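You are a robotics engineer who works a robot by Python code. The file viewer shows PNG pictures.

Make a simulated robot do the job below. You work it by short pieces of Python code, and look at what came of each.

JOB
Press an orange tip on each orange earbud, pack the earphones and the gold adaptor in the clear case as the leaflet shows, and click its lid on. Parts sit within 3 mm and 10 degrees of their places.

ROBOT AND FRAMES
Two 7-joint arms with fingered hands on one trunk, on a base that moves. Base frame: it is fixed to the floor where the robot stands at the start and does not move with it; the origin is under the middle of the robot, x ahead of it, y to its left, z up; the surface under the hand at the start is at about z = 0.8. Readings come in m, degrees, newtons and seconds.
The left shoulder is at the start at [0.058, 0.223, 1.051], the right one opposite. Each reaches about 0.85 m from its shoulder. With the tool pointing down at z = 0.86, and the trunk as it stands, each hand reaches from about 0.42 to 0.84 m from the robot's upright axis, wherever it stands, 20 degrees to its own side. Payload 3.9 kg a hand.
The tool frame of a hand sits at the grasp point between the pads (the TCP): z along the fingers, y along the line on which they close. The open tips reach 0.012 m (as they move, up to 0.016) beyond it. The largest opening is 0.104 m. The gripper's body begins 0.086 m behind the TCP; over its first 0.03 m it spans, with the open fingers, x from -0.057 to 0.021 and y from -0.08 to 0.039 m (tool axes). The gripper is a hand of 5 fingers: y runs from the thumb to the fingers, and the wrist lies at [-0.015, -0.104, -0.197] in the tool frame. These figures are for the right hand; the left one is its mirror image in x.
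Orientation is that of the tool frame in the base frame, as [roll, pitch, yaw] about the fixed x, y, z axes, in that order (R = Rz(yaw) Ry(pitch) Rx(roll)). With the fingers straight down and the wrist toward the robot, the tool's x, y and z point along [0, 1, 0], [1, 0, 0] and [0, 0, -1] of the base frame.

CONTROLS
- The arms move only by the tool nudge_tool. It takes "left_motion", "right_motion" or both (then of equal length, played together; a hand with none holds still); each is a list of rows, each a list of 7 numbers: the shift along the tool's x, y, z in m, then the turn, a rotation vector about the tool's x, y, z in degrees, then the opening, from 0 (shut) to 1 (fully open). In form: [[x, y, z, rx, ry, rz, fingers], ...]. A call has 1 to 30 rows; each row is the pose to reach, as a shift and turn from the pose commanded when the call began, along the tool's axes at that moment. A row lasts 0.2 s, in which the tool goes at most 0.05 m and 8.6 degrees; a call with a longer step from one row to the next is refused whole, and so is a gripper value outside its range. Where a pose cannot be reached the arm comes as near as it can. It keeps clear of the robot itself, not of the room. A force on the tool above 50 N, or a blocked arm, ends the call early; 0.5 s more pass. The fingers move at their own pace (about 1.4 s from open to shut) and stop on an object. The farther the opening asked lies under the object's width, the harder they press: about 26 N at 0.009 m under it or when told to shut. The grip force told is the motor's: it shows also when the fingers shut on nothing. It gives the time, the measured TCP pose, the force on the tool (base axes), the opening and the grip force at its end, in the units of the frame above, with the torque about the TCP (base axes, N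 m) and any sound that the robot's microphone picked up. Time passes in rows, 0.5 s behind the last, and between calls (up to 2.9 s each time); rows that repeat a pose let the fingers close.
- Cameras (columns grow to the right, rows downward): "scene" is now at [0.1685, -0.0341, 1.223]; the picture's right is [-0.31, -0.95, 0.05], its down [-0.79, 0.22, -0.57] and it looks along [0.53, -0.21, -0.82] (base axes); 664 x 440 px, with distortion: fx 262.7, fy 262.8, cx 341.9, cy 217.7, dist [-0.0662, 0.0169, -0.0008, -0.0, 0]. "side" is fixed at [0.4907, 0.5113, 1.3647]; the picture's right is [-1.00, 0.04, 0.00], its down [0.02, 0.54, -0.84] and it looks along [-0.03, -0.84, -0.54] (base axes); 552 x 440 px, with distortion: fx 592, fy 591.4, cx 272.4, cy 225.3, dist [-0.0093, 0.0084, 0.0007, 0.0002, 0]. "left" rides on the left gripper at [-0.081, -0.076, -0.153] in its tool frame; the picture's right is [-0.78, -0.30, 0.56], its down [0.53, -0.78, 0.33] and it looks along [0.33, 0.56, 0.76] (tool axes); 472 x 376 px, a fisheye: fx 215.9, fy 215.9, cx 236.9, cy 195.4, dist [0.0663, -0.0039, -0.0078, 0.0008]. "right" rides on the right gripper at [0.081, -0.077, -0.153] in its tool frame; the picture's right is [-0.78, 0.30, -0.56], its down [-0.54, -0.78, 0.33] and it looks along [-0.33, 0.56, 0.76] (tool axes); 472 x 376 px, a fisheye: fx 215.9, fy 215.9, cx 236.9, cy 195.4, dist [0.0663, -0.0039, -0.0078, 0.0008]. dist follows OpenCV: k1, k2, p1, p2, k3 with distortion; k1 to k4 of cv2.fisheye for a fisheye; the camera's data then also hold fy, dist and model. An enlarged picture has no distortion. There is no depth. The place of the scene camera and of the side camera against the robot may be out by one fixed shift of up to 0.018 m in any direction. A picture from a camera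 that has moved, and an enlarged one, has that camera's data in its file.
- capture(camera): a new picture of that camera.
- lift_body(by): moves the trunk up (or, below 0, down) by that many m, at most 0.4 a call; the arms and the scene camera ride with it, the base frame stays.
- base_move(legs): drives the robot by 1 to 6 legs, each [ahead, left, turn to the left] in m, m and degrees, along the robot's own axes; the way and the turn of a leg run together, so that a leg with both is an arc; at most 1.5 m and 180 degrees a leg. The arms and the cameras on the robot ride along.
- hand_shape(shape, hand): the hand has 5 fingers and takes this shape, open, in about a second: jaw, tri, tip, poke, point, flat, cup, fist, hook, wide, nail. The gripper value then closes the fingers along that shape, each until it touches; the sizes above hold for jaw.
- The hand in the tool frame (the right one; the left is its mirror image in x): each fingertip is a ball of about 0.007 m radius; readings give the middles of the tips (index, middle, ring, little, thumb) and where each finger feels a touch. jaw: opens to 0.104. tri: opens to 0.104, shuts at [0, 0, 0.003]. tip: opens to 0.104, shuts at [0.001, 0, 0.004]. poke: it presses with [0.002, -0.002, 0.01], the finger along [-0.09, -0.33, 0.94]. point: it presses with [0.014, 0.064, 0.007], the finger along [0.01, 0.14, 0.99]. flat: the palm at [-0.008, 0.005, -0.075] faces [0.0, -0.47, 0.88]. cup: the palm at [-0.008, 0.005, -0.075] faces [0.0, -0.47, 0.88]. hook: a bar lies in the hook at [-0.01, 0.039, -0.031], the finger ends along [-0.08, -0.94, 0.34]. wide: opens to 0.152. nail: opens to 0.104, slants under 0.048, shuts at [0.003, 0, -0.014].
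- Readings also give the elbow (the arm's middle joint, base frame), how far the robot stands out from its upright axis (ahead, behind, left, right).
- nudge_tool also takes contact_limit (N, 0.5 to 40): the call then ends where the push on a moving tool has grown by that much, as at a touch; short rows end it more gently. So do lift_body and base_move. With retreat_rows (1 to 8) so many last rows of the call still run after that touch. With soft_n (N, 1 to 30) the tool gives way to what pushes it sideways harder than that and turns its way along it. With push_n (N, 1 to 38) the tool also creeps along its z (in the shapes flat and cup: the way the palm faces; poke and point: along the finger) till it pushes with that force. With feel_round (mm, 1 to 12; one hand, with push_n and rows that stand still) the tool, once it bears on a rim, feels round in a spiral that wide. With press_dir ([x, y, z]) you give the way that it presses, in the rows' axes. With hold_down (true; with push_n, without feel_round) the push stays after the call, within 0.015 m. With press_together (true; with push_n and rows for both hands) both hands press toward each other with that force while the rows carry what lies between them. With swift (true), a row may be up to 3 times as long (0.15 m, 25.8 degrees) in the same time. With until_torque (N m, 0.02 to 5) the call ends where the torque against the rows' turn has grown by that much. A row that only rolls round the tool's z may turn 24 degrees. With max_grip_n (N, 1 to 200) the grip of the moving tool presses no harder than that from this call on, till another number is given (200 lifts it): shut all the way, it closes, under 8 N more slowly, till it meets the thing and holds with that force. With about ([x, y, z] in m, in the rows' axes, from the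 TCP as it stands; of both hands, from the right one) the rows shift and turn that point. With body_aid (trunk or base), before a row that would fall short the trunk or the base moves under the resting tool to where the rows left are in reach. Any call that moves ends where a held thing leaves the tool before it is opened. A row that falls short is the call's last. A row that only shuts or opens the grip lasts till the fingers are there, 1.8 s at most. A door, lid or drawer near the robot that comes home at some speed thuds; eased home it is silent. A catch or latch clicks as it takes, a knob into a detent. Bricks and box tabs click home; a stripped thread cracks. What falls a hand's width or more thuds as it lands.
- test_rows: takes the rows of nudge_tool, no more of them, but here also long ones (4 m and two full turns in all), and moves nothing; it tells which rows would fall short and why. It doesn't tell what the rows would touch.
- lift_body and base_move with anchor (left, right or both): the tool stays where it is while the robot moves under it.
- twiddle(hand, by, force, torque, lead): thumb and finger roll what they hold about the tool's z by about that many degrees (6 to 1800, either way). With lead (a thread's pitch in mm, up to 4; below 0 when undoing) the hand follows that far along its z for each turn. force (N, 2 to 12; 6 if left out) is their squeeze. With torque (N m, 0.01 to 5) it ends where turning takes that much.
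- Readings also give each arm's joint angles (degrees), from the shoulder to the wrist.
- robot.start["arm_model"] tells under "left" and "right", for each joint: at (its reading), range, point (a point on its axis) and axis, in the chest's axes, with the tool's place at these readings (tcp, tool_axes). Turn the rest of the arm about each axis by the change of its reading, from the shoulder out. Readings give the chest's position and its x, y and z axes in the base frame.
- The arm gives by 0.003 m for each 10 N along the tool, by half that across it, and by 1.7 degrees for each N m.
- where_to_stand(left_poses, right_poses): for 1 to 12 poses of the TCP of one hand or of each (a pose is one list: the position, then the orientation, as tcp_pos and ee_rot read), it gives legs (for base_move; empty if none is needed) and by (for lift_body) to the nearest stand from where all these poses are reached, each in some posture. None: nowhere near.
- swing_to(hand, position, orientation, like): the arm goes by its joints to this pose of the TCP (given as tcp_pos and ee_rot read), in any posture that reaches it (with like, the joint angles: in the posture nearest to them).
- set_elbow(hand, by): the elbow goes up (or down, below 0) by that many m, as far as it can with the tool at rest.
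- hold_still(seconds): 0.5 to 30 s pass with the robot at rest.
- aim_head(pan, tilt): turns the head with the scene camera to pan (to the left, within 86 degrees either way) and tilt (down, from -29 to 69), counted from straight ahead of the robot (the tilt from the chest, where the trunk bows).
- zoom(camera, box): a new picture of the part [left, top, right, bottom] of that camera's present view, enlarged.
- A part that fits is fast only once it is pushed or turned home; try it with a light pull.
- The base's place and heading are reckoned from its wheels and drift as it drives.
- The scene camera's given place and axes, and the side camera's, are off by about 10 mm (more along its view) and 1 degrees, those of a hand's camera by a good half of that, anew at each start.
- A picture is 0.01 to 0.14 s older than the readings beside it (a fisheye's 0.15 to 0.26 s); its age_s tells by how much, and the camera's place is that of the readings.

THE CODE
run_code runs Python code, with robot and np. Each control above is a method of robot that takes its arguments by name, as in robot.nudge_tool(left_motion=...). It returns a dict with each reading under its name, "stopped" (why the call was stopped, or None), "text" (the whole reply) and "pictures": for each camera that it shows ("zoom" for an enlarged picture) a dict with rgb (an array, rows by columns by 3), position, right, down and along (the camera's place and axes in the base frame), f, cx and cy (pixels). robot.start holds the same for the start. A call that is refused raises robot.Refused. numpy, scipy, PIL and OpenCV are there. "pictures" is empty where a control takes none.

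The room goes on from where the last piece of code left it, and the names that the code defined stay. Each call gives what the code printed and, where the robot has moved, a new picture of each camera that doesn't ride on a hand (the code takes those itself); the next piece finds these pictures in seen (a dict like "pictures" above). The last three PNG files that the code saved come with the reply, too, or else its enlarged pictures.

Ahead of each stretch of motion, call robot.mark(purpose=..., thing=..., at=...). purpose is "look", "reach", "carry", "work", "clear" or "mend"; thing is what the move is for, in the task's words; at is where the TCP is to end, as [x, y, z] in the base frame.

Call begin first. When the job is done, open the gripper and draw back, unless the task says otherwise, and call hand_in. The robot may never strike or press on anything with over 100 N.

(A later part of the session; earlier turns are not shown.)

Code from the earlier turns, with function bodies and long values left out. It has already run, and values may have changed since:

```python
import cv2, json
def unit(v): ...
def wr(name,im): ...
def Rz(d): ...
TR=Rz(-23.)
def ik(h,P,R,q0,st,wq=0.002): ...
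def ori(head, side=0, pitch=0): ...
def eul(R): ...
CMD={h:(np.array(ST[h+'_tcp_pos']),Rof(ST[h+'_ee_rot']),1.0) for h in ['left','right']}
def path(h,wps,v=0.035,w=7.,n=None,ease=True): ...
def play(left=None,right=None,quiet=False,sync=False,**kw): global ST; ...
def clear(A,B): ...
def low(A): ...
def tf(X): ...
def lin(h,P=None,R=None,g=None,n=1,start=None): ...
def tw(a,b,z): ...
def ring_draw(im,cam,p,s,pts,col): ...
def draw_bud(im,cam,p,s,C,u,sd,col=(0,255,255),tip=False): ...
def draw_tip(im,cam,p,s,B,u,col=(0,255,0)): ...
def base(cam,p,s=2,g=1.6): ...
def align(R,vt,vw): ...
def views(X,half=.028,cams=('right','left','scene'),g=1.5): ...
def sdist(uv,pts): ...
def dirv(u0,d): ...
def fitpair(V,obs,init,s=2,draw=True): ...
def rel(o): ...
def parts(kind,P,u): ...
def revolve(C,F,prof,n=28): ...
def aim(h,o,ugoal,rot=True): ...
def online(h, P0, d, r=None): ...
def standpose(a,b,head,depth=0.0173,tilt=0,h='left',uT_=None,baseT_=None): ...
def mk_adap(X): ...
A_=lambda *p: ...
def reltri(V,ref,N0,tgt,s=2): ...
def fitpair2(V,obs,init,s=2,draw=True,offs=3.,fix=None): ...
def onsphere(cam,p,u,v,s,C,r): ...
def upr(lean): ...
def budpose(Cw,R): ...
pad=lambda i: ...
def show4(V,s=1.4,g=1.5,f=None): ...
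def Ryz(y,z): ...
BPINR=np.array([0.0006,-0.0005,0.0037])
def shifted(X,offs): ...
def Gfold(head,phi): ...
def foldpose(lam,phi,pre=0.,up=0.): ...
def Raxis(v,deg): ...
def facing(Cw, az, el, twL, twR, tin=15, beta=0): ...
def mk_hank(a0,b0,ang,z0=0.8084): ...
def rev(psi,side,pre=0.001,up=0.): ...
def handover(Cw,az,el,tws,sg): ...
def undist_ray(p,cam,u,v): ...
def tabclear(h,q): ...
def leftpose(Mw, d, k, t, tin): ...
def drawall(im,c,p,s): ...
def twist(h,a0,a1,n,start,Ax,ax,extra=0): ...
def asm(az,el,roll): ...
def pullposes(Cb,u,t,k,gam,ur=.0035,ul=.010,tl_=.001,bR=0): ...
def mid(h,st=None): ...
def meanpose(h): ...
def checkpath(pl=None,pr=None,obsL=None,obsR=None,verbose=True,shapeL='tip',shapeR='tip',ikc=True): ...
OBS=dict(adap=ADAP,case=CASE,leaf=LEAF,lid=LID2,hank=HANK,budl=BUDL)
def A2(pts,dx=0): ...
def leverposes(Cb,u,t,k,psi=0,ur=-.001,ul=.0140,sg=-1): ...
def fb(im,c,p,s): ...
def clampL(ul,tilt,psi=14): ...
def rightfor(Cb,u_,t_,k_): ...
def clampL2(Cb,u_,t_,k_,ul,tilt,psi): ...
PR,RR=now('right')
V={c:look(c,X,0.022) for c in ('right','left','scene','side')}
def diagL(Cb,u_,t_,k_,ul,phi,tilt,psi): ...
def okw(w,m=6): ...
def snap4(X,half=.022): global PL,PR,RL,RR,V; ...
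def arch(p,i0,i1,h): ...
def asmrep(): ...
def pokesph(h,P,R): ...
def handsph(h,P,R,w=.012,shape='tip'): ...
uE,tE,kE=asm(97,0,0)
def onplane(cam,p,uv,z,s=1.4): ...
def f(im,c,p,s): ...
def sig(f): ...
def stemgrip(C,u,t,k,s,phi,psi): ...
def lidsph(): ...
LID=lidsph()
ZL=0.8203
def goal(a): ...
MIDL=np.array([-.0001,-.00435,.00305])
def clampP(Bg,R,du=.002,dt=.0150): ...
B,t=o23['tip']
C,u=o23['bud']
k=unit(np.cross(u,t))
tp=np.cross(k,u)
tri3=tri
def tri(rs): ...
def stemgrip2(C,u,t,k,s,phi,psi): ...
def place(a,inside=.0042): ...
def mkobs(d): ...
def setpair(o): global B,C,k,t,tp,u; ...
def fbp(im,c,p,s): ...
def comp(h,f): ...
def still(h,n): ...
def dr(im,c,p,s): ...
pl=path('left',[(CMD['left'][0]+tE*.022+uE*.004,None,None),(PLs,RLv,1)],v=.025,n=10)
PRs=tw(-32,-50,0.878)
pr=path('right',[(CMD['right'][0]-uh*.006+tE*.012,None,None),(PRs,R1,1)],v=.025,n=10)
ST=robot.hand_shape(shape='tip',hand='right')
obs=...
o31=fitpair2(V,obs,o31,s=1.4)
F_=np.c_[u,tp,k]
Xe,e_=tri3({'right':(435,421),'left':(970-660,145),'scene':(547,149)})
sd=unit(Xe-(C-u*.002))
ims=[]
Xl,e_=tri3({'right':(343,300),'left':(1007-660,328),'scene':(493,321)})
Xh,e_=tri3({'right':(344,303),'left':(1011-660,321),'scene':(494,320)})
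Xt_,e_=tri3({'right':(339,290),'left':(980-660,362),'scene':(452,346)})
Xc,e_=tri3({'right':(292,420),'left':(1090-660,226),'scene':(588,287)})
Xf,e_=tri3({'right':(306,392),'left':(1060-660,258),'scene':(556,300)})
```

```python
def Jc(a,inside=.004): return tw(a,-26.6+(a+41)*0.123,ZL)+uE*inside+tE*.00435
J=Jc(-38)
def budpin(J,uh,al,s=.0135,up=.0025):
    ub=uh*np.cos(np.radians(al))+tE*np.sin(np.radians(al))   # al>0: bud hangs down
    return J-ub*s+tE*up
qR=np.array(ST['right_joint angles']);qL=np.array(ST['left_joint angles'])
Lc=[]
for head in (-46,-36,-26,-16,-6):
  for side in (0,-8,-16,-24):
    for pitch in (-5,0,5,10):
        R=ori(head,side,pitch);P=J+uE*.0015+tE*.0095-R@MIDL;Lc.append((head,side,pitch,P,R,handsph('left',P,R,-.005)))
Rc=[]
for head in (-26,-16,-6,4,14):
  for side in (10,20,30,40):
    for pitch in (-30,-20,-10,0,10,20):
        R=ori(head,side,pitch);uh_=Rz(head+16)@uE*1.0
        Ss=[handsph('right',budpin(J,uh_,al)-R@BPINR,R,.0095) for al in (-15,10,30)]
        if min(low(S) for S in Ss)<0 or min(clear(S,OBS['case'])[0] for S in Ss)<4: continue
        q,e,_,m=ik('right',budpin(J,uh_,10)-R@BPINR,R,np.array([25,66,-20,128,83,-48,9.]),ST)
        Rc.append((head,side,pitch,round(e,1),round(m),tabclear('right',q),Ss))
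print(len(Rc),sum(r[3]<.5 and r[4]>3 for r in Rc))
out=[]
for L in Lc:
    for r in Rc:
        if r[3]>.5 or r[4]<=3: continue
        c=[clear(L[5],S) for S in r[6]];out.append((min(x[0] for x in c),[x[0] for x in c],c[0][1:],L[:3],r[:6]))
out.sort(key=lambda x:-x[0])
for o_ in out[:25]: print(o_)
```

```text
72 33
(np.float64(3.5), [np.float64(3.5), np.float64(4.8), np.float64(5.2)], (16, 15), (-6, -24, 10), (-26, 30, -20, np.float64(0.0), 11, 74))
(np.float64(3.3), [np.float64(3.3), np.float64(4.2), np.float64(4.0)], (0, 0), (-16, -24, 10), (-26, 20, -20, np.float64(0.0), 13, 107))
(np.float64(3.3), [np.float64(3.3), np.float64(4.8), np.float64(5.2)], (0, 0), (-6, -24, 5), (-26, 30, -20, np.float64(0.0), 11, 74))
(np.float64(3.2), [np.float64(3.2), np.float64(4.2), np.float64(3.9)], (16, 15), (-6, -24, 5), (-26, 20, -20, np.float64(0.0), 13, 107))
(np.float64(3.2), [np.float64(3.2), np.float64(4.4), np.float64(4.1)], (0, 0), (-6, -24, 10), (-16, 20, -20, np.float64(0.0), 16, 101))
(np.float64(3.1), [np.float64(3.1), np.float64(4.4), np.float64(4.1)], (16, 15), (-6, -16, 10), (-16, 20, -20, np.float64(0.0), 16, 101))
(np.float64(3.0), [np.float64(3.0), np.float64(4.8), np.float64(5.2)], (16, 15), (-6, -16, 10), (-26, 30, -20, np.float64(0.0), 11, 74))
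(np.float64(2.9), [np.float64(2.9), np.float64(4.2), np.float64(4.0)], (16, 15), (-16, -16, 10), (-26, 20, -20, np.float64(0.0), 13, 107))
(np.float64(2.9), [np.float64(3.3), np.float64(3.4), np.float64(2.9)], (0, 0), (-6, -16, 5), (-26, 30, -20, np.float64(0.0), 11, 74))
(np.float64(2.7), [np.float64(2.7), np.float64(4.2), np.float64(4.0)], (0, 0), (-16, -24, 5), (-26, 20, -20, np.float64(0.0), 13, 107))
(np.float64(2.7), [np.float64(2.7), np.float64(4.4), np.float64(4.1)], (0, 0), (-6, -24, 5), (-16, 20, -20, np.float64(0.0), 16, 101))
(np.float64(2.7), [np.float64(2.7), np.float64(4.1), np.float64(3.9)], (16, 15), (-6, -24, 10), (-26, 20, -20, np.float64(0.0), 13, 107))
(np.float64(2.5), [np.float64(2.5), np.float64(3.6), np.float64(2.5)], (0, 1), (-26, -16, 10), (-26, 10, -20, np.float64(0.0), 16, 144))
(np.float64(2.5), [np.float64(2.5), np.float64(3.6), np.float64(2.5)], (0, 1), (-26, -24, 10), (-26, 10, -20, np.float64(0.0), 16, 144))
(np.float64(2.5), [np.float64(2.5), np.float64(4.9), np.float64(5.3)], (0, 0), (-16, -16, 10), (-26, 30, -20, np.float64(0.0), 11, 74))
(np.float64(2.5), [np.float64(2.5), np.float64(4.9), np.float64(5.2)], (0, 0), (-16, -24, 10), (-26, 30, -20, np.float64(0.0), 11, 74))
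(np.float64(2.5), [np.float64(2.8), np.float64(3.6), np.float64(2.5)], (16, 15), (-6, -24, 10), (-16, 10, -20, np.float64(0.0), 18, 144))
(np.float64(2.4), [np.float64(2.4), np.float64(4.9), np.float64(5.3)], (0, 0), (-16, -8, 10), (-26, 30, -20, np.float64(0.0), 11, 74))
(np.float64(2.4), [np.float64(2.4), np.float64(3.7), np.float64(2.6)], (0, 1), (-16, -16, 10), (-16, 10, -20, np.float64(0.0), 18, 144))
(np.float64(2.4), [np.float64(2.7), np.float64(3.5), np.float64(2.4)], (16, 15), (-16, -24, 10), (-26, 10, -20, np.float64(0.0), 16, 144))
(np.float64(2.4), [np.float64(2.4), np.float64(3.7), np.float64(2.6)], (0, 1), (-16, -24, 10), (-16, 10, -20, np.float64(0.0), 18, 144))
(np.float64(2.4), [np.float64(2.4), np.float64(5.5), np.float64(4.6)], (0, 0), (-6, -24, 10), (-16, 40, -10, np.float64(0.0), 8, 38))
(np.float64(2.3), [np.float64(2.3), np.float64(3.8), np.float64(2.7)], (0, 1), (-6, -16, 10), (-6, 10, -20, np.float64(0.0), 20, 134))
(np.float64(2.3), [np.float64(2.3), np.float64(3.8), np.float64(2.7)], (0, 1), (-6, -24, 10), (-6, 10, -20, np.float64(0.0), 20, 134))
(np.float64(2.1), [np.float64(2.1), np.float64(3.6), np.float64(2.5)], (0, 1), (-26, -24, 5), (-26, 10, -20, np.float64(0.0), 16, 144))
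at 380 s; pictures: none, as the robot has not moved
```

```python
for c,uvb,uvt in (('right',(299,406),(339,290)),('left',(1075-660,242),(980-660,362)),('scene',(572,293),(452,346))):
    print(c,np.round(tf(onplane(c,V[c],uvb,.8141)),1),np.round(tf(onplane(c,V[c],uvt,.8141)),1))
Cb=tw(-39.5,-46.5,.8141);ub=TR@np.array([np.cos(np.radians(122)),np.sin(np.radians(122)),0])
for side in (0,10,20):
  for pitch in (0,-5,-10):
    R=ori(9,side,pitch);P=Cb-ub*.001+tE*.004-R@BPINR;S=handsph('right',P,R,.016)
    q,e,_,m=ik('right',P,R,np.array([25,66,-20,128,83,-48,9.]),ST);print(side,pitch,round(e,1),round(m),tabclear('right',q),q.round(),'low',low(S),'case',clear(S,OBS['case'])[0],'lid',clear(S,LID)[0],'hank',clear(S,OBS['hank'])[0])
out=[]
for hR in (-21,-11,-1):
 for sR in (15,22,30):
  for pR in (-15,-20,-25):
    R=ori(hR,sR,pR);uh_=Rz(hR+16)@uE
    Ss=[handsph('right',budpin(J,uh_,al,.013,0)-R@(BPINR+[0,0,.0038]),R,.0085) for al in (-15,10,30)]
    q,e,_,m=ik('right',budpin(J,uh_,10)-R@BPINR,R,np.array([25,66,-20,128,83,-48,9.]),ST)
    for hL in (-26,-16,-6):
      for sL in (0,-6,-12):
        for pL in (0,4,8):
            RL_=ori(hL,sL,pL);S=handsph('left',J+uE*.0015+tE*.0095-RL_@MIDL,RL_,-.005)
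            c=[clear(S,S_)[0] for S_ in Ss]
            if min(c)>1.0: out.append((abs(sL)+abs(pL)*1.5+.3*sR+.3*abs(pR),min(c),(hL,sL,pL),(hR,sR,pR),round(e,1),round(m),tabclear('right',q),low(Ss[2]),clear(Ss[2],OBS['case'])[0],clear(Ss[2],LID)[0]))
out.sort(key=lambda x:x[0])
for o_ in out[:20]: print(o_)
```

```text
right [-41.3 -43.5   0.1] [-49.  -33.2   0.1]
left [-40.3 -46.7   0.1] [-47.7 -35.5   0.1]
scene [-40.4 -47.2   0.1] [-47.8 -36.2   0.1]
0 0 0.0 5 102 [ 71.  58. -64. 139.  46. -86.  65.] low 2.6 case 26.5 lid 7.7 hank 38.4
0 -5 0.0 9 118 [ 77.  57. -69. 135.  53. -86.  65.] low 1.3 case 23.2 lid 7.1 hank 36.0
0 -10 0.0 12 132 [ 83.  56. -73. 132.  60. -86.  64.] low -0.0 case 19.9 lid 6.7 hank 33.2
10 0 0.0 6 75 [ 53.  60. -45. 138.  51. -79.  60.] low 2.5 case 17.8 lid 7.9 hank 37.3
10 -5 0.0 10 87 [ 60.  60. -50. 134.  57. -80.  59.] low 1.2 case 14.3 lid 7.6 hank 34.9
10 -10 0.0 13 98 [ 67.  59. -55. 131.  63. -81.  58.] low -0.1 case 11.0 lid 6.9 hank 32.0
20 0 0.0 9 64 [ 39.  61. -31. 135.  57. -71.  55.] low 2.4 case 9.0 lid 7.8 hank 36.3
20 -5 0.0 12 73 [ 46.  61. -36. 132.  63. -73.  54.] low 1.2 case 6.4 lid 7.4 hank 33.6
20 -10 0.0 16 80 [ 53.  61. -41. 128.  69. -75.  52.] low -0.0 case 3.1 lid 7.1 hank 30.6
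(16.5, np.float64(2.1), (-16, 0, 0), (-21, 30, -25), np.float64(0.0), 17, 79, np.float64(1.3), np.float64(1.5), np.float64(0.8))
(16.5, np.float64(2.1), (-6, 0, 0), (-11, 30, -25), np.float64(0.0), 22, 79, np.float64(1.3), np.float64(-4.6), np.float64(-0.9))
(18.0, np.float64(1.1), (-26, -6, 0), (-21, 15, -25), np.float64(0.0), 19, 127, np.float64(1.3), np.float64(10.6), np.float64(1.2))
(18.0, np.float64(1.5), (-16, 0, 4), (-21, 15, -25), np.float64(0.0), 19, 127, np.float64(1.3), np.float64(10.6), np.float64(1.2))
(18.0, np.float64(1.1), (-16, -6, 0), (-11, 15, -25), np.float64(0.0), 22, 122, np.float64(1.3), np.float64(3.5), np.float64(-0.5))
(18.0, np.float64(1.5), (-6, 0, 4), (-11, 15, -25), np.float64(0.0), 22, 122, np.float64(1.3), np.float64(3.5), np.float64(-0.5))
(18.6, np.float64(1.2), (-26, 0, 4), (-21, 22, -20), np.float64(0.0), 14, 96, np.float64(2.2), np.float64(11.2), np.float64(1.5))
(18.6, np.float64(1.2), (-16, 0, 4), (-11, 22, -20), np.float64(0.0), 18, 92, np.float64(2.2), np.float64(4.0), np.float64(-0.2))
(18.6, np.float64(1.1), (-6, 0, 4), (-1, 22, -20), np.float64(0.0), 22, 90, np.float64(2.2), np.float64(-2.0), np.float64(-1.9))
(19.5, np.float64(1.3), (-26, 0, 4), (-21, 30, -15), np.float64(0.0), 9, 69, np.float64(3.1), np.float64(10.5), np.float64(2.0))
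(19.5, np.float64(1.2), (-16, 0, 4), (-11, 30, -15), np.float64(0.0), 14, 70, np.float64(3.1), np.float64(2.2), np.float64(0.3))
(19.5, np.float64(1.1), (-6, 0, 4), (-1, 30, -15), np.float64(0.0), 19, 70, np.float64(3.1), np.float64(-2.3), np.float64(-1.4))
(20.1, np.float64(1.3), (-26, 0, 4), (-21, 22, -25), np.float64(0.0), 18, 100, np.float64(1.3), np.float64(6.2), np.float64(1.0))
(20.1, np.float64(2.5), (-16, 0, 4), (-21, 22, -25), np.float64(0.0), 18, 100, np.float64(1.3), np.float64(6.2), np.float64(1.0))
(20.1, np.float64(1.4), (-16, -6, 0), (-21, 22, -25), np.float64(0.0), 18, 100, np.float64(1.3), np.float64(6.2), np.float64(1.0))
(20.1, np.float64(1.2), (-16, 0, 4), (-11, 22, -25), np.float64(0.0), 22, 98, np.float64(1.3), np.float64(0.4), np.float64(-0.7))
(20.1, np.float64(2.5), (-6, 0, 4), (-11, 22, -25), np.float64(0.0), 22, 98, np.float64(1.3), np.float64(0.4), np.float64(-0.7))
(20.1, np.float64(1.1), (-6, -6, 0), (-11, 22, -25), np.float64(0.0), 22, 98, np.float64(1.3), np.float64(0.4), np.float64(-0.7))
(20.1, np.float64(1.2), (-6, 0, 4), (-1, 22, -25), np.float64(0.0), 26, 98, np.float64(1.3), np.float64(-5.1), np.float64(-2.3))
(21.0, np.float64(1.2), (-26, 0, 4), (-21, 30, -20), np.float64(0.0), 13, 75, np.float64(2.2), np.float64(6.1), np.float64(1.4))
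at 380 s; pictures: none, as the robot has not moved
```

```python
Cb=tw(-40.5,-46.5,.8141)
R1=ori(9,8,-4);P1=Cb-ub*.001+tE*.004-R1@BPINR
P0=P1+tE*.012
pr=path('right',[(P0+tE*.022-uE*.004,ori(25,6,-2),.3),(P0,R1,.18)],v=.012,w=7)
pl=lin('left',CMD['left'][0]+uE*.008,g=0,n=len(pr))
checkpath(pl,pr,OBS,OBS)
```

```text
16 rows {'l-adap': (48.1, 3), 'l-case': (119.6, 0), 'l-leaf': (191.8, 0), 'l-lid': (34.8, 0), 'l-hank': (85.4, 0), 'l-budl': (53.8, 0), 'l-low': (45.2, 0), 'l-ikerr': (-0.0, 15), 'l-margin': (27.2, 15), 'l-tab': (211.0, 0), 'r-adap': (80.5, 5), 'r-case': (27.2, 15), 'r-leaf': (134.6, 15), 'r-lid': (5.3, 15), 'r-hank': (40.5, 15), 'r-budl': (42.6, 15), 'r-low': (13.3, 15), 'r-ikerr': (-0.0, 15), 'r-margin': (8.4, 15), 'r-tab': (97.0, 0), 'hands': (-29.1, 14)} {'left': [109, 14, -96, 117, 60, -75, 96], 'right': [88, 64, -80, 136, 60, -72, 68]}
at 380 s; pictures: none, as the robot has not moved
```

```python
best=[]
for db in (0,15,30):
  for da in (0,-15):
    for side in (-8,-18,-28):
      for pitch in (2,12,20):
        Rl=ori(-16,side,pitch);Pl=CMD['left'][0]+TR@np.array([da,db,0])*1e-3
        pl=lin('left',Pl,Rl,g=0,n=10)+[(Pl,Rl,0)]*6
        w=checkpath(pl,pr+[(P1,R1,.18)],None,None,verbose=False,ikc=False)
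        q,e,_,m=ik('left',Pl,Rl,qL,ST)
        best.append((w['hands'][0],db,da,side,pitch,round(m)))
for b_ in sorted([b for b in best if b[0]>12],key=lambda b:b[1]+abs(b[2])+abs(b[3]+8)+b[4])[:10]: print(b_)
```

```text
(16.3, 0, 0, -28, 2, 21)
(12.5, 0, 0, -18, 20, 14)
(16.6, 0, 0, -28, 12, 16)
(15.8, 0, -15, -8, 20, 14)
(18.5, 0, -15, -28, 2, 18)
(21.5, 15, 0, -28, 2, 20)
(19.0, 0, 0, -28, 20, 13)
(12.8, 30, 0, -18, 2, 22)
(17.2, 0, -15, -18, 20, 12)
(16.8, 15, 0, -18, 20, 13)
at 380 s; pictures: none, as the robot has not moved
```

```python
Rl=ori(-16,-28,2);Pl=CMD['left'][0].copy()
pl=lin('left',Pl,Rl,g=0,n=8)
w=checkpath(pl,pr,OBS,OBS)
assert w['hands'][0]>10
play(left=pl,right=pr+[pr[-1]]*2,max_grip_n=10)
snap4(Cb+ub*.004+tE*.006,0.024);show4(V,f=fbp)
```

```text
16 rows {'l-adap': (42.6, 7), 'l-case': (118.5, 7), 'l-leaf': (192.2, 0), 'l-lid': (34.9, 0), 'l-hank': (85.3, 0), 'l-budl': (53.5, 1), 'l-low': (45.3, 0), 'l-ikerr': (-0.0, 15), 'l-margin': (20.9, 7), 'l-tab': (165.0, 10), 'r-adap': (80.5, 5), 'r-case': (27.2, 15), 'r-leaf': (134.6, 15), 'r-lid': (5.3, 15), 'r-hank': (40.5, 15), 'r-budl': (42.6, 15), 'r-low': (13.3, 15), 'r-ikerr': (-0.0, 15), 'r-margin': (8.4, 15), 'r-tab': (97.0, 0), 'hands': (16.3, 15)} {'left': [89, 25, -83, 123, 45, -69, 96], 'right': [88, 64, -80, 136, 60, -72, 68]}
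left [ 0.4212 -0.0888  0.8653] [178.1  27.8  74. ] dev mm [1.1 0.2 0.8] deg 0.2 F [0.1, 0.0, -0.1] w 0.0373 g 0.1
    q [100  25 -94 123  47 -61 105] idx [0.0002, 0.0289, 0.0039] th [-0.0001, -0.0225, 0.0029]
right [ 0.4194 -0.1737  0.8339] [-176.    -7.8   99.3] dev mm [1.5 0.  0.3] deg 0.4 F [-0.3, -0.9, -0.3] w 0.018 g 0.0
    q [ 52  51 -37 135  54 -92  54] idx [0.001, 0.0162, 0.0042] th [-0.0005, -0.0174, 0.0031]
  > left_mean force: [-0.02, 0.35, 0.17]
  > right_mean force: [-0.1, -0.47, -0.22]
  > left joints allow a turn about the tool's z of: [320.0, -100.0]
  > right joints allow a turn about the tool's z of: [130.0, -230.0]
[('right', 660), ('left', 660), ('scene', 929), ('side', 772)]
[('right', 660), ('left', 660), ('scene', 929), ('side', 772)]
at 390 s; pictures: scene, side, z0.png, z1.png
```

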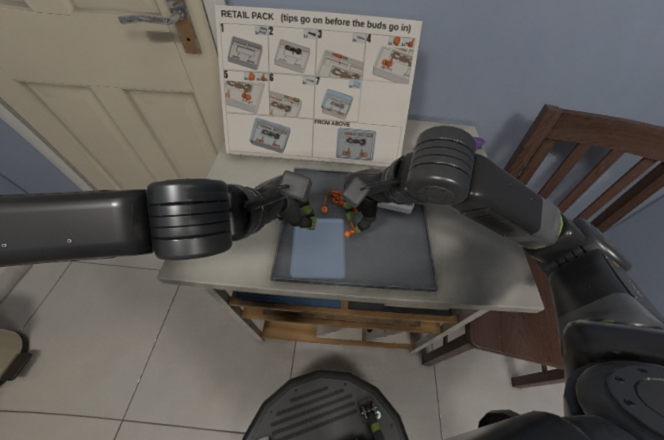

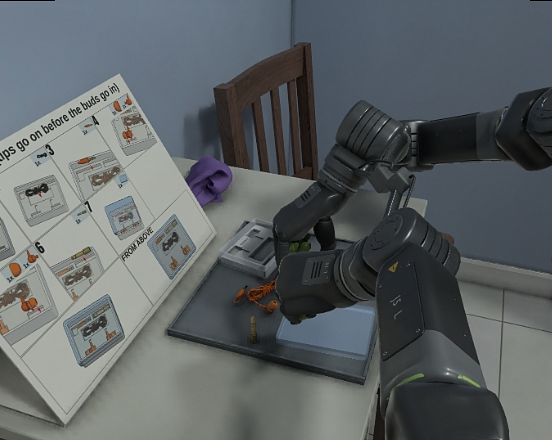

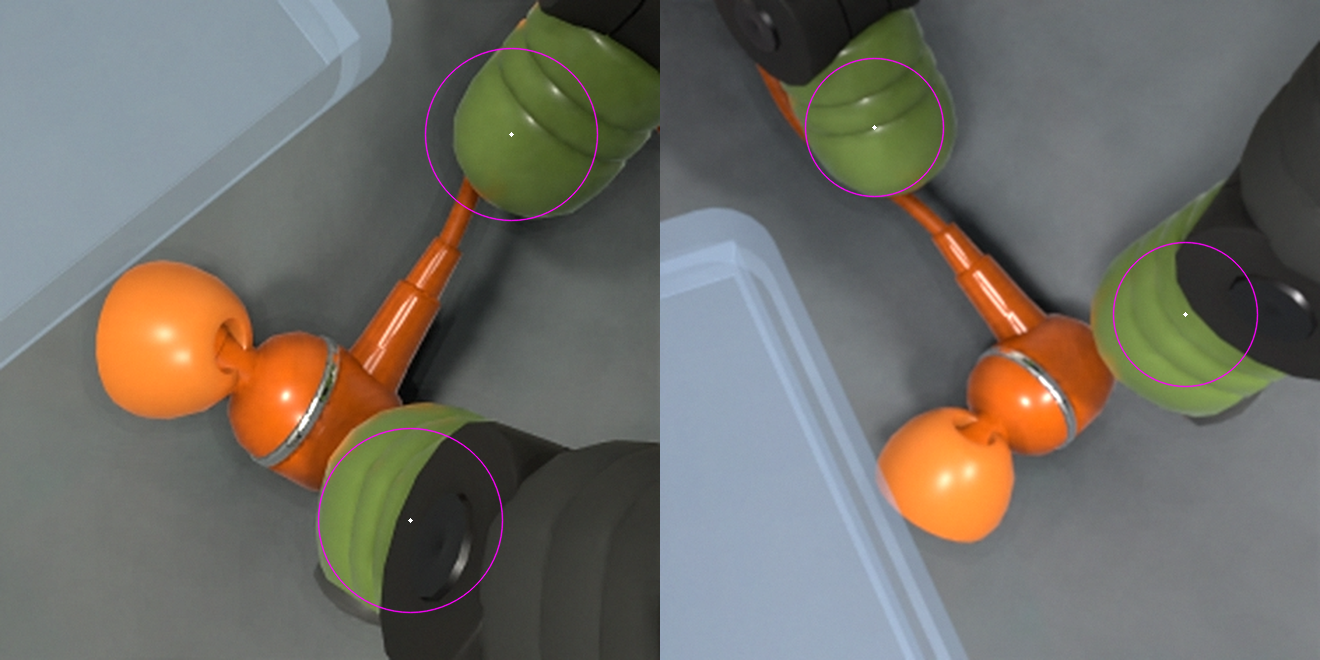

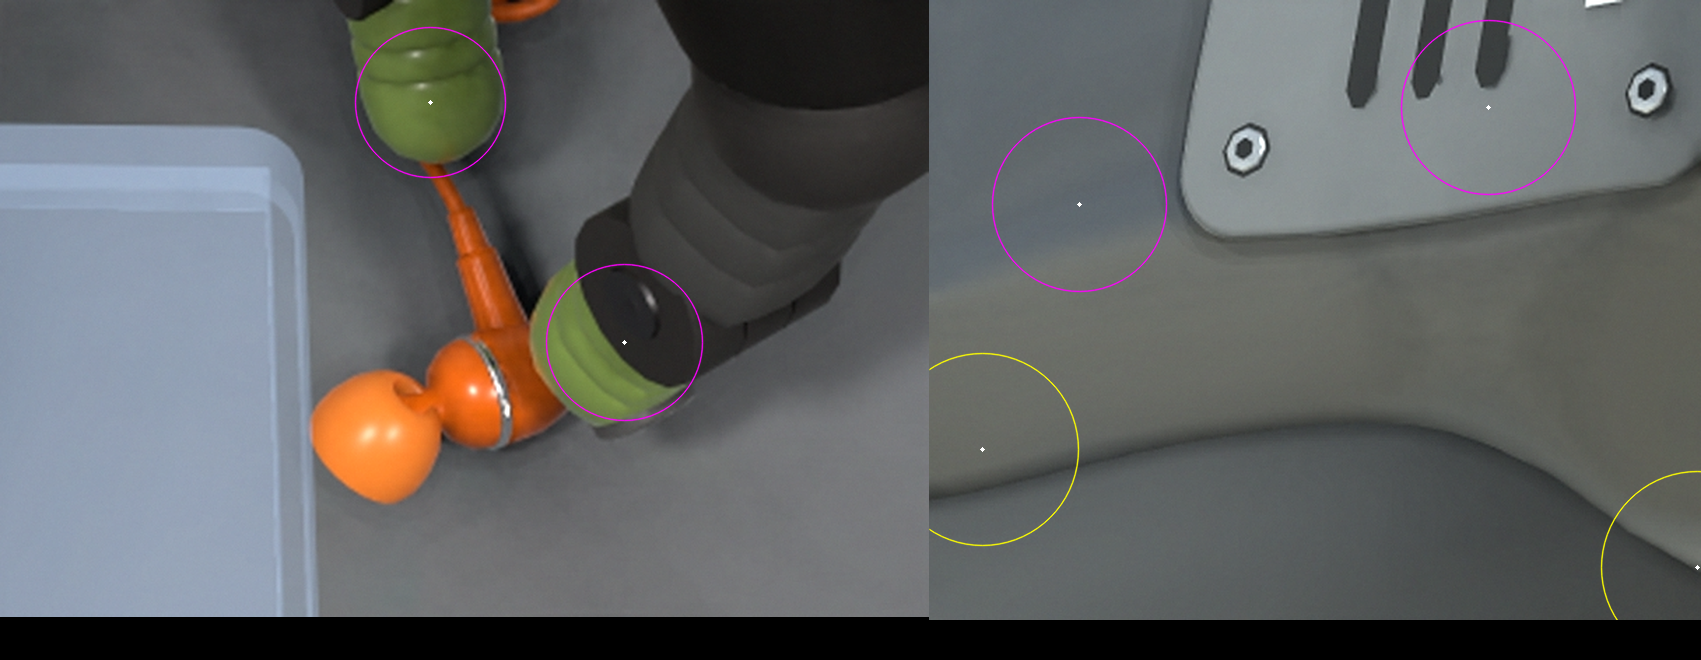

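```python
Xe,e_=tri3({'right':(450,246),'left':(944-660,230),'scene':(460,210)});print('end',np.round(tf(Xe),1),e_)
Xr,e_=tri3({'right':(300,398),'left':(1030-660,394),'scene':(483,392)});print('ring centre',np.round(tf(Xr),1),e_)
Xt_,e_=tri3({'right':(173,340),'left':(947-660,474),'scene':(377,434)});print('tip centre',np.round(tf(Xt_),1),e_)
Xh,e_=tri3({'right':(236,347),'left':(978-660,428),'scene':(412,394)});print('hole',np.round(tf(Xh),1),e_)
Xi,e_=tri3({'right':(538,132),'left':(884-660,126),'scene':(432,92)});print('index',np.round(tf(Xi),1),e_)
Xth,e_=tri3({'right':(415,500),'left':(1175-660,320),'scene':(612,335)});print('thumb',np.round(tf(Xth),1),e_)
M=mid('right');print('mid',np.round(tf(M),1),np.round(tf((Xi+Xth)/2),1))
ub2=unit(Xt_-Xr);print('u',np.round(TR.T@ub2,2));Cb2=Xr-ub2*.0022;print('C',np.round(tf(Cb2),1),'stem',np.round(TR.T@unit(Xe-Cb2+ub2*.002),2),np.linalg.norm(Xe-Cb2+ub2*.002))
print('tool: C-mid',np.round(RR.T@(Cb2-(Xi+Xth)/2)*1e3,1),np.round(RR.T@(Cb2-M)*1e3,1),'u in tool',np.round(RR.T@ub2,2))
```

```text
end [-33.3 -42.1  10.4] [-1.1  0.1 -0.1 -1.   0.5  0.1]
ring centre [-48.3 -46.    2.8] [-1.2  0.4 -0.4 -0.9  0.5 -0.3]
tip centre [-54.  -36.5   1.8] [-1.1  0.  -0.2 -0.9  0.6  0.1]
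hole [-52.3 -39.4   6.9] [-1.3  0.1 -0.3 -1.   0.7  0. ]
index [-25.3 -38.2  18. ] [-1.1  0.1 -0.1 -0.9  0.4 -0. ]
thumb [-51.9 -56.1  19.4] [-0.7  0.3 -0.1 -0.8 -0.   0.1]
mid [-38.2 -47.6  16.7] [-38.6 -47.2  18.7]
u [-0.51  0.85 -0.09]
C [-47.1 -47.9   3. ] stem [0.78 0.46 0.44] 0.01642479316479795
tool: C-mid [ 1.8 -6.4 16.5] [ 2.7 -6.7 14.6] u in tool [0.97 0.04 0.23]
at 393 s; pictures: none, as the robot has not moved
```

```python
def lidsph2():
    out=[]
    for a in np.arange(-70,-26.4,2.):
        for d in (3.5,8,13,19):
            out.append(np.r_[tw(a-0.122*d,-26.6+(a+41)*0.123+d,0.8168),.0035])
    return np.array(out)
LID=lidsph2()
out=[]
qg=np.array([62,40,-39,92,102,-98,-11.])
for aJ in (-34,-38):
  J=Jc(aJ,.0045)
  for el in (0,10,20):
    ub_=uE*np.cos(np.radians(-18))+tE*np.sin(np.radians(-18));tb=np.cross(kE,ub_);Cg=J-ub_*.01165
    sdd=kE*np.cos(np.radians(el))+tb*np.sin(np.radians(el));n=np.cross(sdd,ub_)
    for phi in (0,15,30):
      for lean in (20,30,40):
        P2,R2=stemgrip(Cg,ub_,n,sdd,.016,phi,el+lean);S2=handsph('right',P2,R2,.002)
        cl=clear(S2,LID)[0]
        if cl<0 or low(S2)<1: continue
        b_=max((clear(handsph('left',J+uE*.0015+tE*.011-ori(hL,sL,pL)@MIDL,ori(hL,sL,pL),-.005),S2)[0]-.12*pL-.05*abs(hL+16),hL,sL,pL) for hL in (-16,-1,14) for sL in (0,-10) for pL in (0,8,16,24))
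        R_=ori(*b_[1:]);out.append((round(b_[0],1),clear(handsph('left',J+uE*.0015+tE*.011-R_@MIDL,R_,-.005),S2),b_[1:],aJ,el,phi,lean,'lid',cl,'low',low(S2),'hank',clear(S2,OBS['hank'])[0],'case',clear(S2,OBS['case'])[0]))
out.sort(key=lambda x:-x[0])
for o_ in out[:16]: print(o_)
snap4(tw(0,-15,.815),0.06)
```

```text
(np.float64(-0.6), (np.float64(0.9), 1, 2), (14, 0, 0), -34, 0, 0, 40, 'lid', np.float64(3.7), 'low', np.float64(8.1), 'hank', np.float64(-3.8), 'case', np.float64(22.9))
(np.float64(-0.6), (np.float64(0.9), 1, 2), (14, 0, 0), -38, 0, 0, 40, 'lid', np.float64(1.2), 'low', np.float64(8.1), 'hank', np.float64(-5.4), 'case', np.float64(21.7))
(np.float64(-1.2), (np.float64(0.3), 0, 0), (14, -10, 0), -34, 0, 30, 40, 'lid', np.float64(6.4), 'low', np.float64(11.4), 'hank', np.float64(6.1), 'case', np.float64(18.0))
(np.float64(-1.2), (np.float64(0.3), 0, 0), (14, -10, 0), -38, 0, 30, 40, 'lid', np.float64(4.4), 'low', np.float64(11.4), 'hank', np.float64(5.9), 'case', np.float64(17.3))
(np.float64(-1.4), (np.float64(0.1), 0, 1), (14, -10, 0), -34, 0, 15, 40, 'lid', np.float64(4.9), 'low', np.float64(12.6), 'hank', np.float64(2.2), 'case', np.float64(21.5))
(np.float64(-1.4), (np.float64(0.1), 0, 1), (14, -10, 0), -38, 0, 15, 40, 'lid', np.float64(2.6), 'low', np.float64(12.6), 'hank', np.float64(1.3), 'case', np.float64(21.0))
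(np.float64(-2.2), (np.float64(-0.7), 1, 3), (14, -10, 0), -34, 0, 0, 30, 'lid', np.float64(3.8), 'low', np.float64(10.7), 'hank', np.float64(4.5), 'case', np.float64(27.4))
(np.float64(-2.2), (np.float64(-0.7), 1, 2), (14, 0, 0), -34, 10, 0, 40, 'lid', np.float64(5.1), 'low', np.float64(10.7), 'hank', np.float64(-1.6), 'case', np.float64(23.9))
(np.float64(-2.2), (np.float64(-0.7), 1, 3), (14, -10, 0), -38, 0, 0, 30, 'lid', np.float64(1.2), 'low', np.float64(10.7), 'hank', np.float64(4.1), 'case', np.float64(26.5))
(np.float64(-2.2), (np.float64(-0.7), 1, 2), (14, 0, 0), -38, 10, 0, 40, 'lid', np.float64(2.9), 'low', np.float64(10.7), 'hank', np.float64(-2.8), 'case', np.float64(22.8))
(np.float64(-2.8), (np.float64(0.6), 0, 1), (14, -10, 16), -34, 0, 30, 30, 'lid', np.float64(6.5), 'low', np.float64(11.5), 'hank', np.float64(15.8), 'case', np.float64(21.5))
(np.float64(-2.8), (np.float64(0.6), 0, 1), (14, -10, 16), -38, 0, 30, 30, 'lid', np.float64(4.5), 'low', np.float64(11.5), 'hank', np.float64(15.9), 'case', np.float64(20.9))
(np.float64(-2.9), (np.float64(-1.4), 6, 7), (14, -10, 0), -34, 10, 15, 40, 'lid', np.float64(6.3), 'low', np.float64(15.2), 'hank', np.float64(3.7), 'case', np.float64(24.9))
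(np.float64(-2.9), (np.float64(-1.4), 6, 7), (14, -10, 0), -38, 10, 15, 40, 'lid', np.float64(4.4), 'low', np.float64(15.2), 'hank', np.float64(3.2), 'case', np.float64(24.6))
(np.float64(-3.3), (np.float64(0.1), 0, 2), (14, -10, 16), -34, 0, 15, 30, 'lid', np.float64(5.0), 'low', np.float64(12.7), 'hank', np.float64(11.7), 'case', np.float64(24.9))
(np.float64(-3.3), (np.float64(0.1), 0, 2), (14, -10, 16), -38, 0, 15, 30, 'lid', np.float64(2.7), 'low', np.float64(12.7), 'hank', np.float64(11.3), 'case', np.float64(24.0))
[('right', 660), ('left', 660), ('scene', 929), ('side', 772)]
at 397 s; pictures: z0.png, z1.png
```

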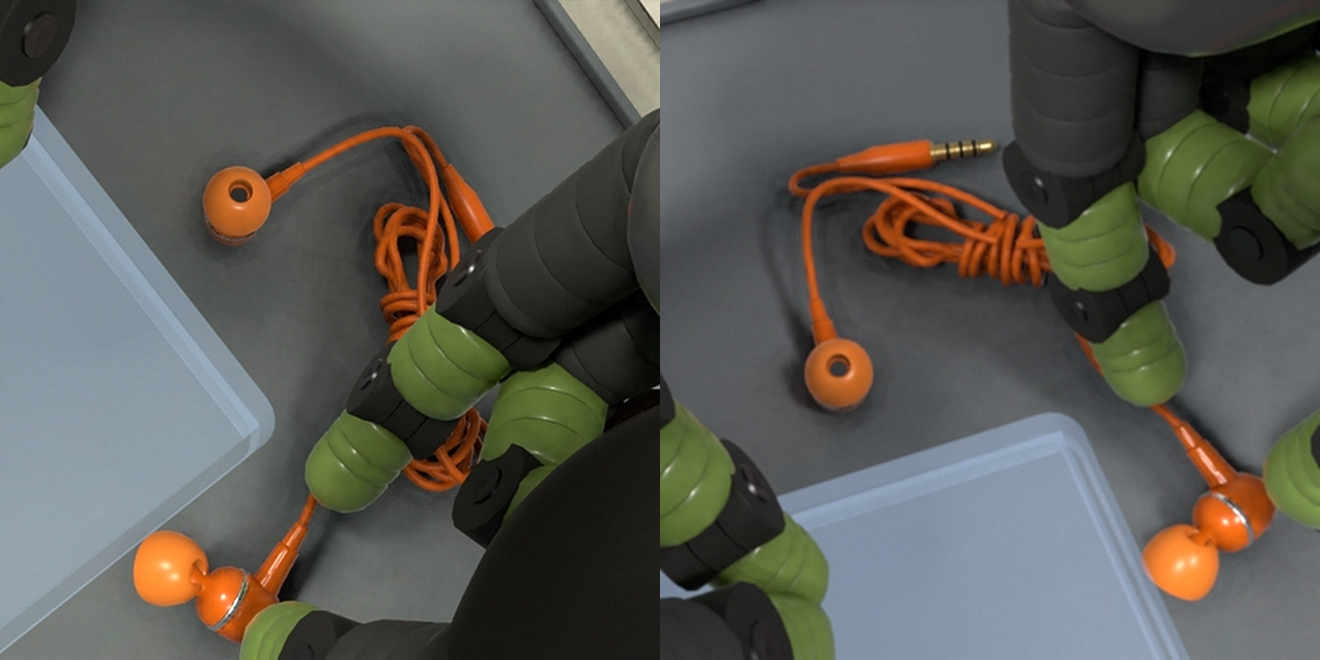

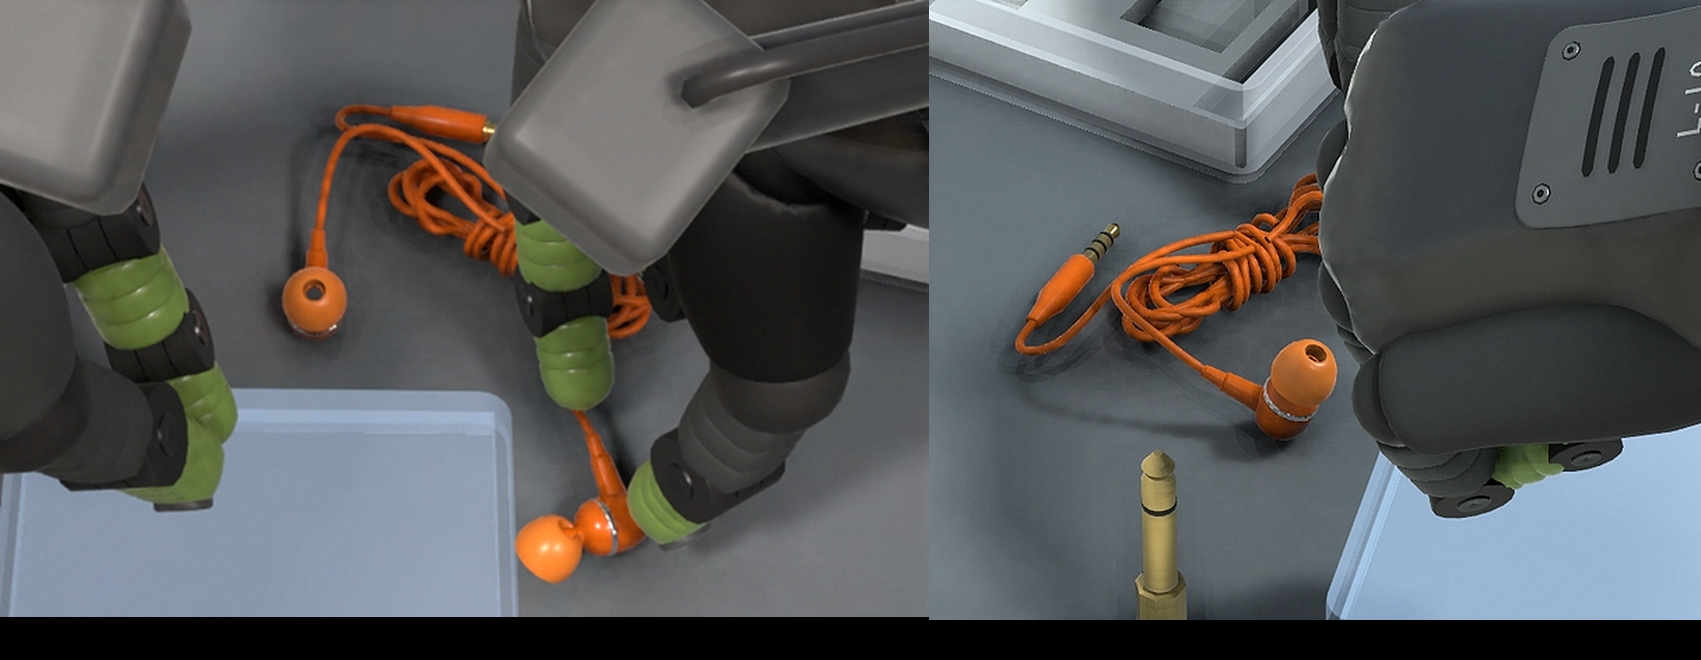

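```python
for nm,uvs in (('hank ends',[(630,325),(400,180)]),):
    print(nm,[np.round(tf(onplane('scene',V['scene'],uv,.813)),1) for uv in uvs])
hk=[tf(onplane('scene',V['scene'],uv,.813)) for uv in ((632,322),(402,182))];hc=(hk[0]+hk[1])/2;ang=np.degrees(np.arctan2(hk[1][1]-hk[0][1],hk[1][0]-hk[0][0]))-90
print(hc,ang);OBS['hank']=mk_hank(hc[0],hc[1],ang)
Cb=Cb2-tE*.0025+kE*.001;ub=unit(ub2*[1,1,0]);sd=unit(Xe-Cb2+ub2*.002);sd=unit(sd-ub*(sd@ub));n_=np.cross(sd,ub)
P1,R1=stemgrip(Cb,ub,n_,sd,.0155,15,26+5)
S=handsph('right',P1,R1,.003);print('low',low(S),'lid',clear(S,LID),clear(handsph('right',P1-R1[:,1]*.0015,R1,.008),LID),'hank',clear(S,OBS['hank']),np.round(eul(R1)))
P0=P1-R1[:,2]*.011-R1[:,1]*.001
pr=path('right',[(CMD['right'][0]+tE*.016-uE*.004,ori(22,8,-2),.14),(P0+tE*.010,ori(80,0,10),.11),(P0,R1,.11)],v=.012,w=7)
checkpath(None,pr,OBS,OBS)
```

```text
hank ends [array([  1.8, -47.9,  -1. ]), array([33. ,  1.2, -1. ])]
[ 17.55 -23.7   -1.  ] -31.391712268615407
low 3.9 lid (np.float64(3.3), 0, 64) (np.float64(2.7), 0, 60) hank (np.float64(14.1), 16, 6) [ 166.   -4. -164.]
17 rows {'r-adap': (69.9, 16), 'r-case': (34.1, 0), 'r-leaf': (97.9, 16), 'r-lid': (9.2, 16), 'r-hank': (14.9, 16), 'r-budl': (38.0, 16), 'r-low': (13.2, 16), 'r-ikerr': (-0.0, 16), 'r-margin': (8.9, 0), 'r-tab': (84.0, 14), 'hands': (22.1, 0)} {'left': [100, 25, -94, 123, 47, -61, 105], 'right': [70, 53, -56, 98, 121, -83, -65]}
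at 397 s; pictures: none, as the robot has not moved
```

```python
play(right=pr+[pr[-1]]*2,max_grip_n=6)
snap4(Cb+sd*.008+ub*.003,0.024);show4(V,f=fbp)
```

```text
right [ 0.4287 -0.1743  0.8354] [ 166.4   -4.3 -163.9] dev mm [ 0.8 -0.2  0. ] deg 0.4 F [-0.1, -0.3, 0.5] w 0.0118 g 0.1
    q [ 57  44 -34  97 110 -96 -59] idx [0.0011, 0.0131, 0.0042] th [-0.0005, -0.0138, 0.0028]
  > left_mean force: [-0.45, 0.04, 0.14]
  > right_mean force: [0.03, -0.33, -0.28]
  > right joints allow a turn about the tool's z of: [210.0, -120.0]
[('right', 660), ('left', 660), ('scene', 929), ('side', 772)]
[('right', 660), ('left', 660), ('scene', 929), ('side', 772)]
at 407 s; pictures: scene, side, z0.png, z1.png
```

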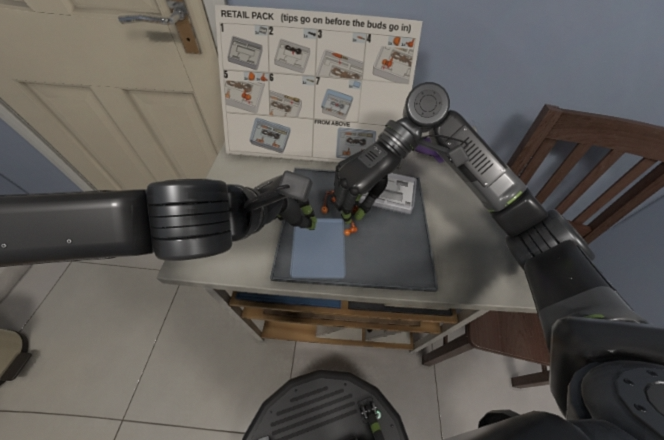

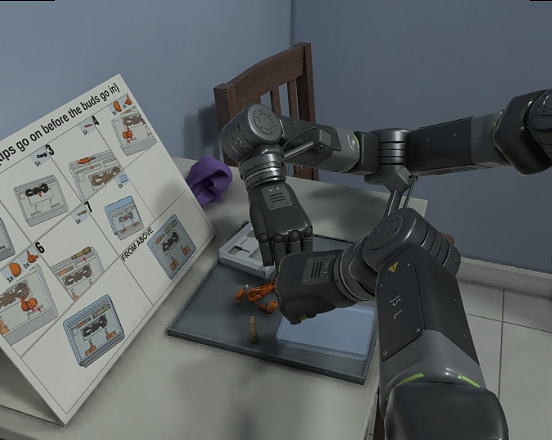

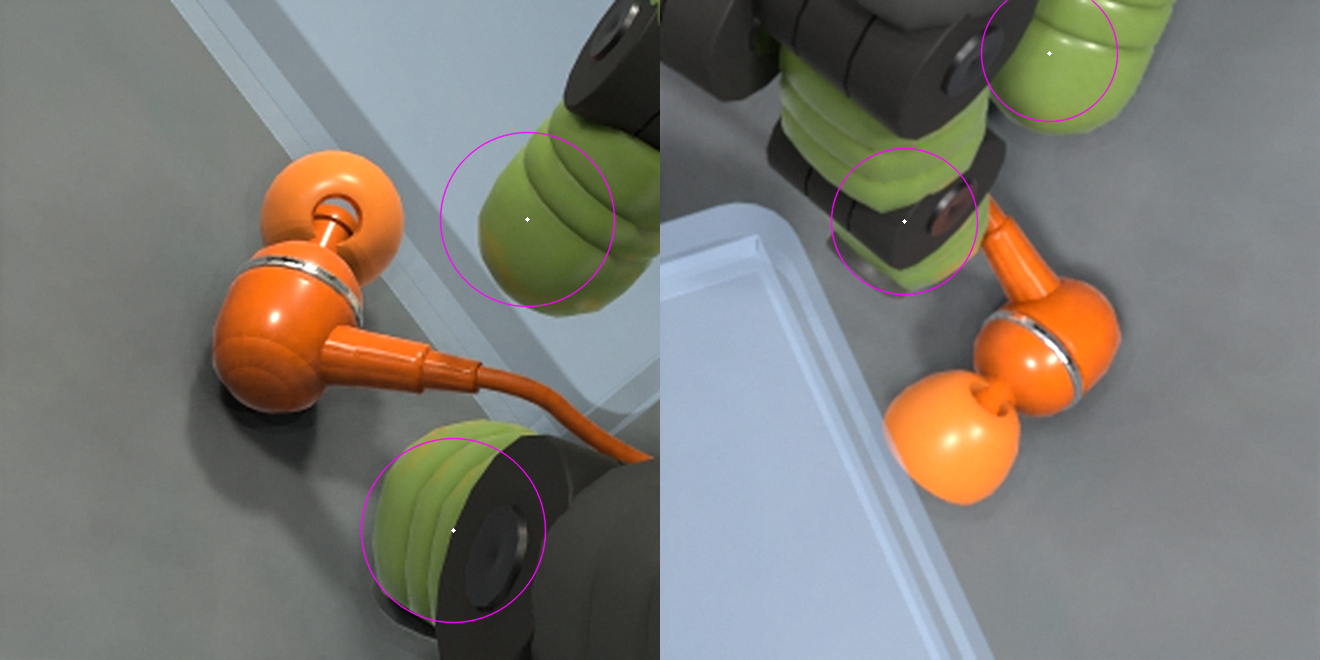

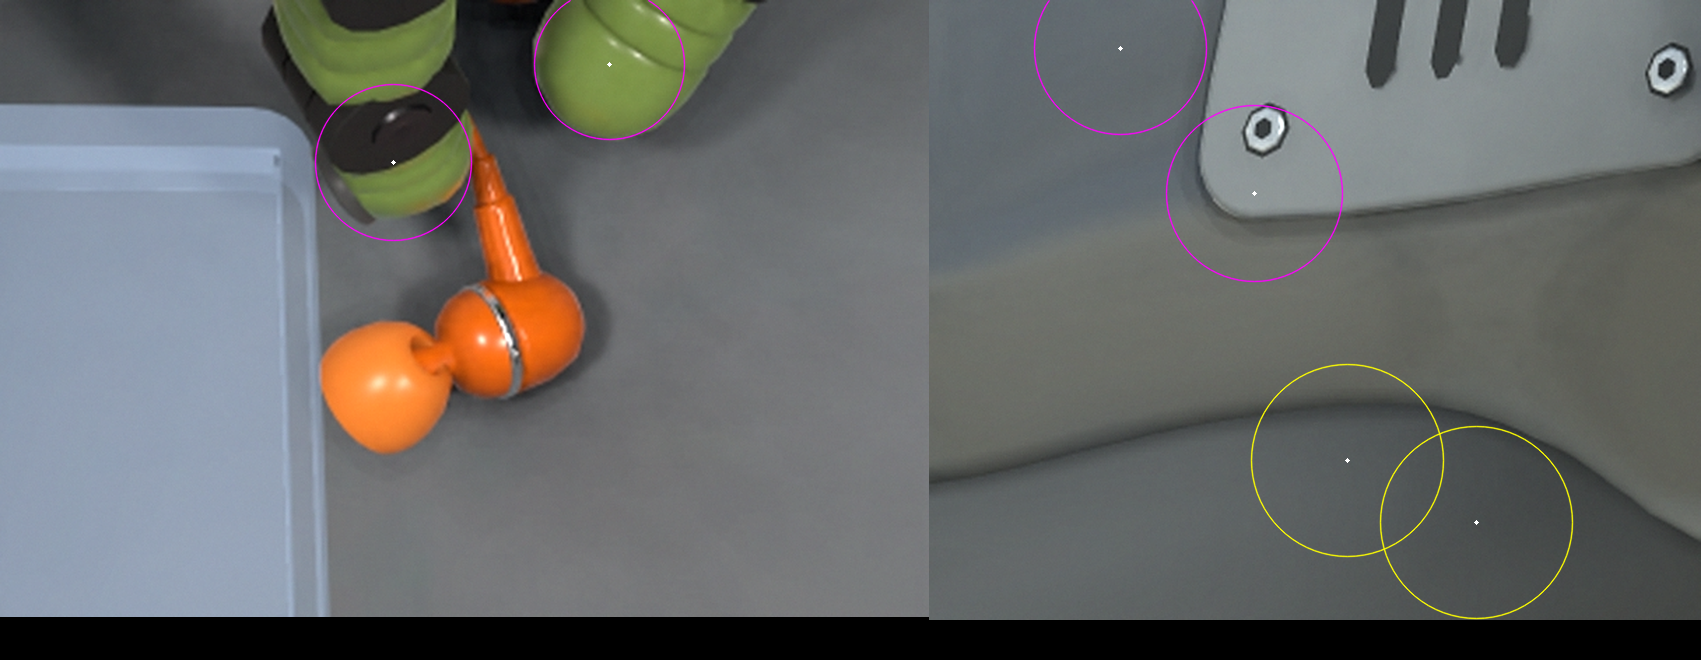

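```python
Xe,e_=tri3({'right':(478,376),'scene':(484,160)});print('end',np.round(tf(Xe),1),e_)
Xs,e_=tri3({'right':(424,368),'left':(999-660,227),'scene':(494,203)});print('step',np.round(tf(Xs),1),e_)
Xr,e_=tri3({'right':(297,309),'left':(1035-660,357),'scene':(494,341)});print('ring centre',np.round(tf(Xr),1),e_)
Xt_,e_=tri3({'right':(332,220),'left':(953-660,436),'scene':(386,385)});print('tip centre',np.round(tf(Xt_),1),e_)
Xh,e_=tri3({'right':(337,218),'left':(994-660,398),'scene':(429,353)});print('hole',np.round(tf(Xh),1),e_)
Xi,e_=tri3({'right':(563,232),'left':(912-660,218),'scene':(397,144)});print('index',np.round(tf(Xi),1),e_)
Xth,e_=tri3({'right':(466,510),'left':(1065-660,60),'scene':(609,63)});print('thumb',np.round(tf(Xth),1),e_)
M=mid('right');print('mid',np.round(tf(M),1),np.round(tf((Xi+Xth)/2),1))
ub2=unit(Xt_-Xr);Cb2=Xr-ub2*.0022;sd=unit(Xs-Cb2+ub2*.002);print('u',np.round(TR.T@ub2,2),'stem',np.round(TR.T@sd,2),'t',np.round(TR.T@unit(Xh-Xt_),2))
Xg=Xs+sd*.0015
print('tool: target-mid',np.round(RR.T@(Xg-(Xi+Xth)/2)*1e3,1),np.round(RR.T@(Xg-M)*1e3,1),'u in tool',np.round(RR.T@ub2,2),'stem in tool',np.round(RR.T@sd,2))
```

```text
end [-31.  -41.9  14. ] [-1.  -0.2 -0.5 -0.9]
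step [-34.6 -43.9  11.2] [-1.5 -0.6 -1.  -0.8  0.  -0.3]
ring centre [-44.9 -44.9   3.4] [-1.6 -0.6 -0.8 -0.8 -0.3 -0.5]
tip centre [-50.7 -35.2   2.6] [-1.4 -0.6 -0.8 -0.8 -0.1 -0.3]
hole [-49.6 -38.9   7.1] [-1.5 -0.6 -0.9 -0.9 -0.1 -0.2]
index [-37.4 -33.9  22.4] [-1.6 -0.6 -1.  -1.3 -0.1  0.1]
thumb [-22.3 -53.8  17.9] [-0.8 -0.4 -0.8 -0.7  0.3  0.1]
mid [-29.7 -43.8  18.6] [-29.8 -43.8  20.1]
u [-0.52  0.85 -0.07] stem [0.68 0.39 0.63] t [ 0.18 -0.63  0.75]
tool: target-mid [1.9 0.7 8.6] [2.2 1.1 7.2] u in tool [-0.14  0.95  0.29] stem in tool [-0.72  0.04 -0.69]
at 409 s; pictures: none, as the robot has not moved
```

```python
Pg=CMD['right'][0]+CMD['right'][1]@np.array([.002,.0007,.008]);Rg=CMD['right'][1]
play(right=lin('right',Pg,n=3)+[(Pg,Rg,.11)]+[(Pg,Rg,0)]*5,max_grip_n=6)
print(ST.get('right_touch'))
snap4(Cb2+sd*.005+ub2*.004,0.024)
```

```text
right [ 0.4263 -0.1719  0.829 ] [ 166.5   -4.3 -164. ] dev mm [1.5 0.4 1.1] deg 0.3 F [-0.6, 0.3, -0.3] w 0.0 g 2.7
    q [ 56  44 -34  98 110 -95 -59] idx [0.002, 0.0062, 0.0043] th [0.0, -0.0073, 0.0026]
  > left_mean force: [0.14, -0.01, 0.0]
  > right_mean force: [0.0, -0.01, 0.48]
  > right_touch: [[-0.0007, 0.0014, 0.0058], -, -, -, [-0.0012, -0.0016, 0.0042]]
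  > right joints allow a turn about the tool's z of: [210.0, -130.0]
[[-0.0007, 0.0014, 0.0058], None, None, None, [-0.0012, -0.0016, 0.0042]]
[('right', 660), ('left', 660), ('scene', 929), ('side', 772)]
at 415 s; pictures: scene, side, z0.png, z1.png
```

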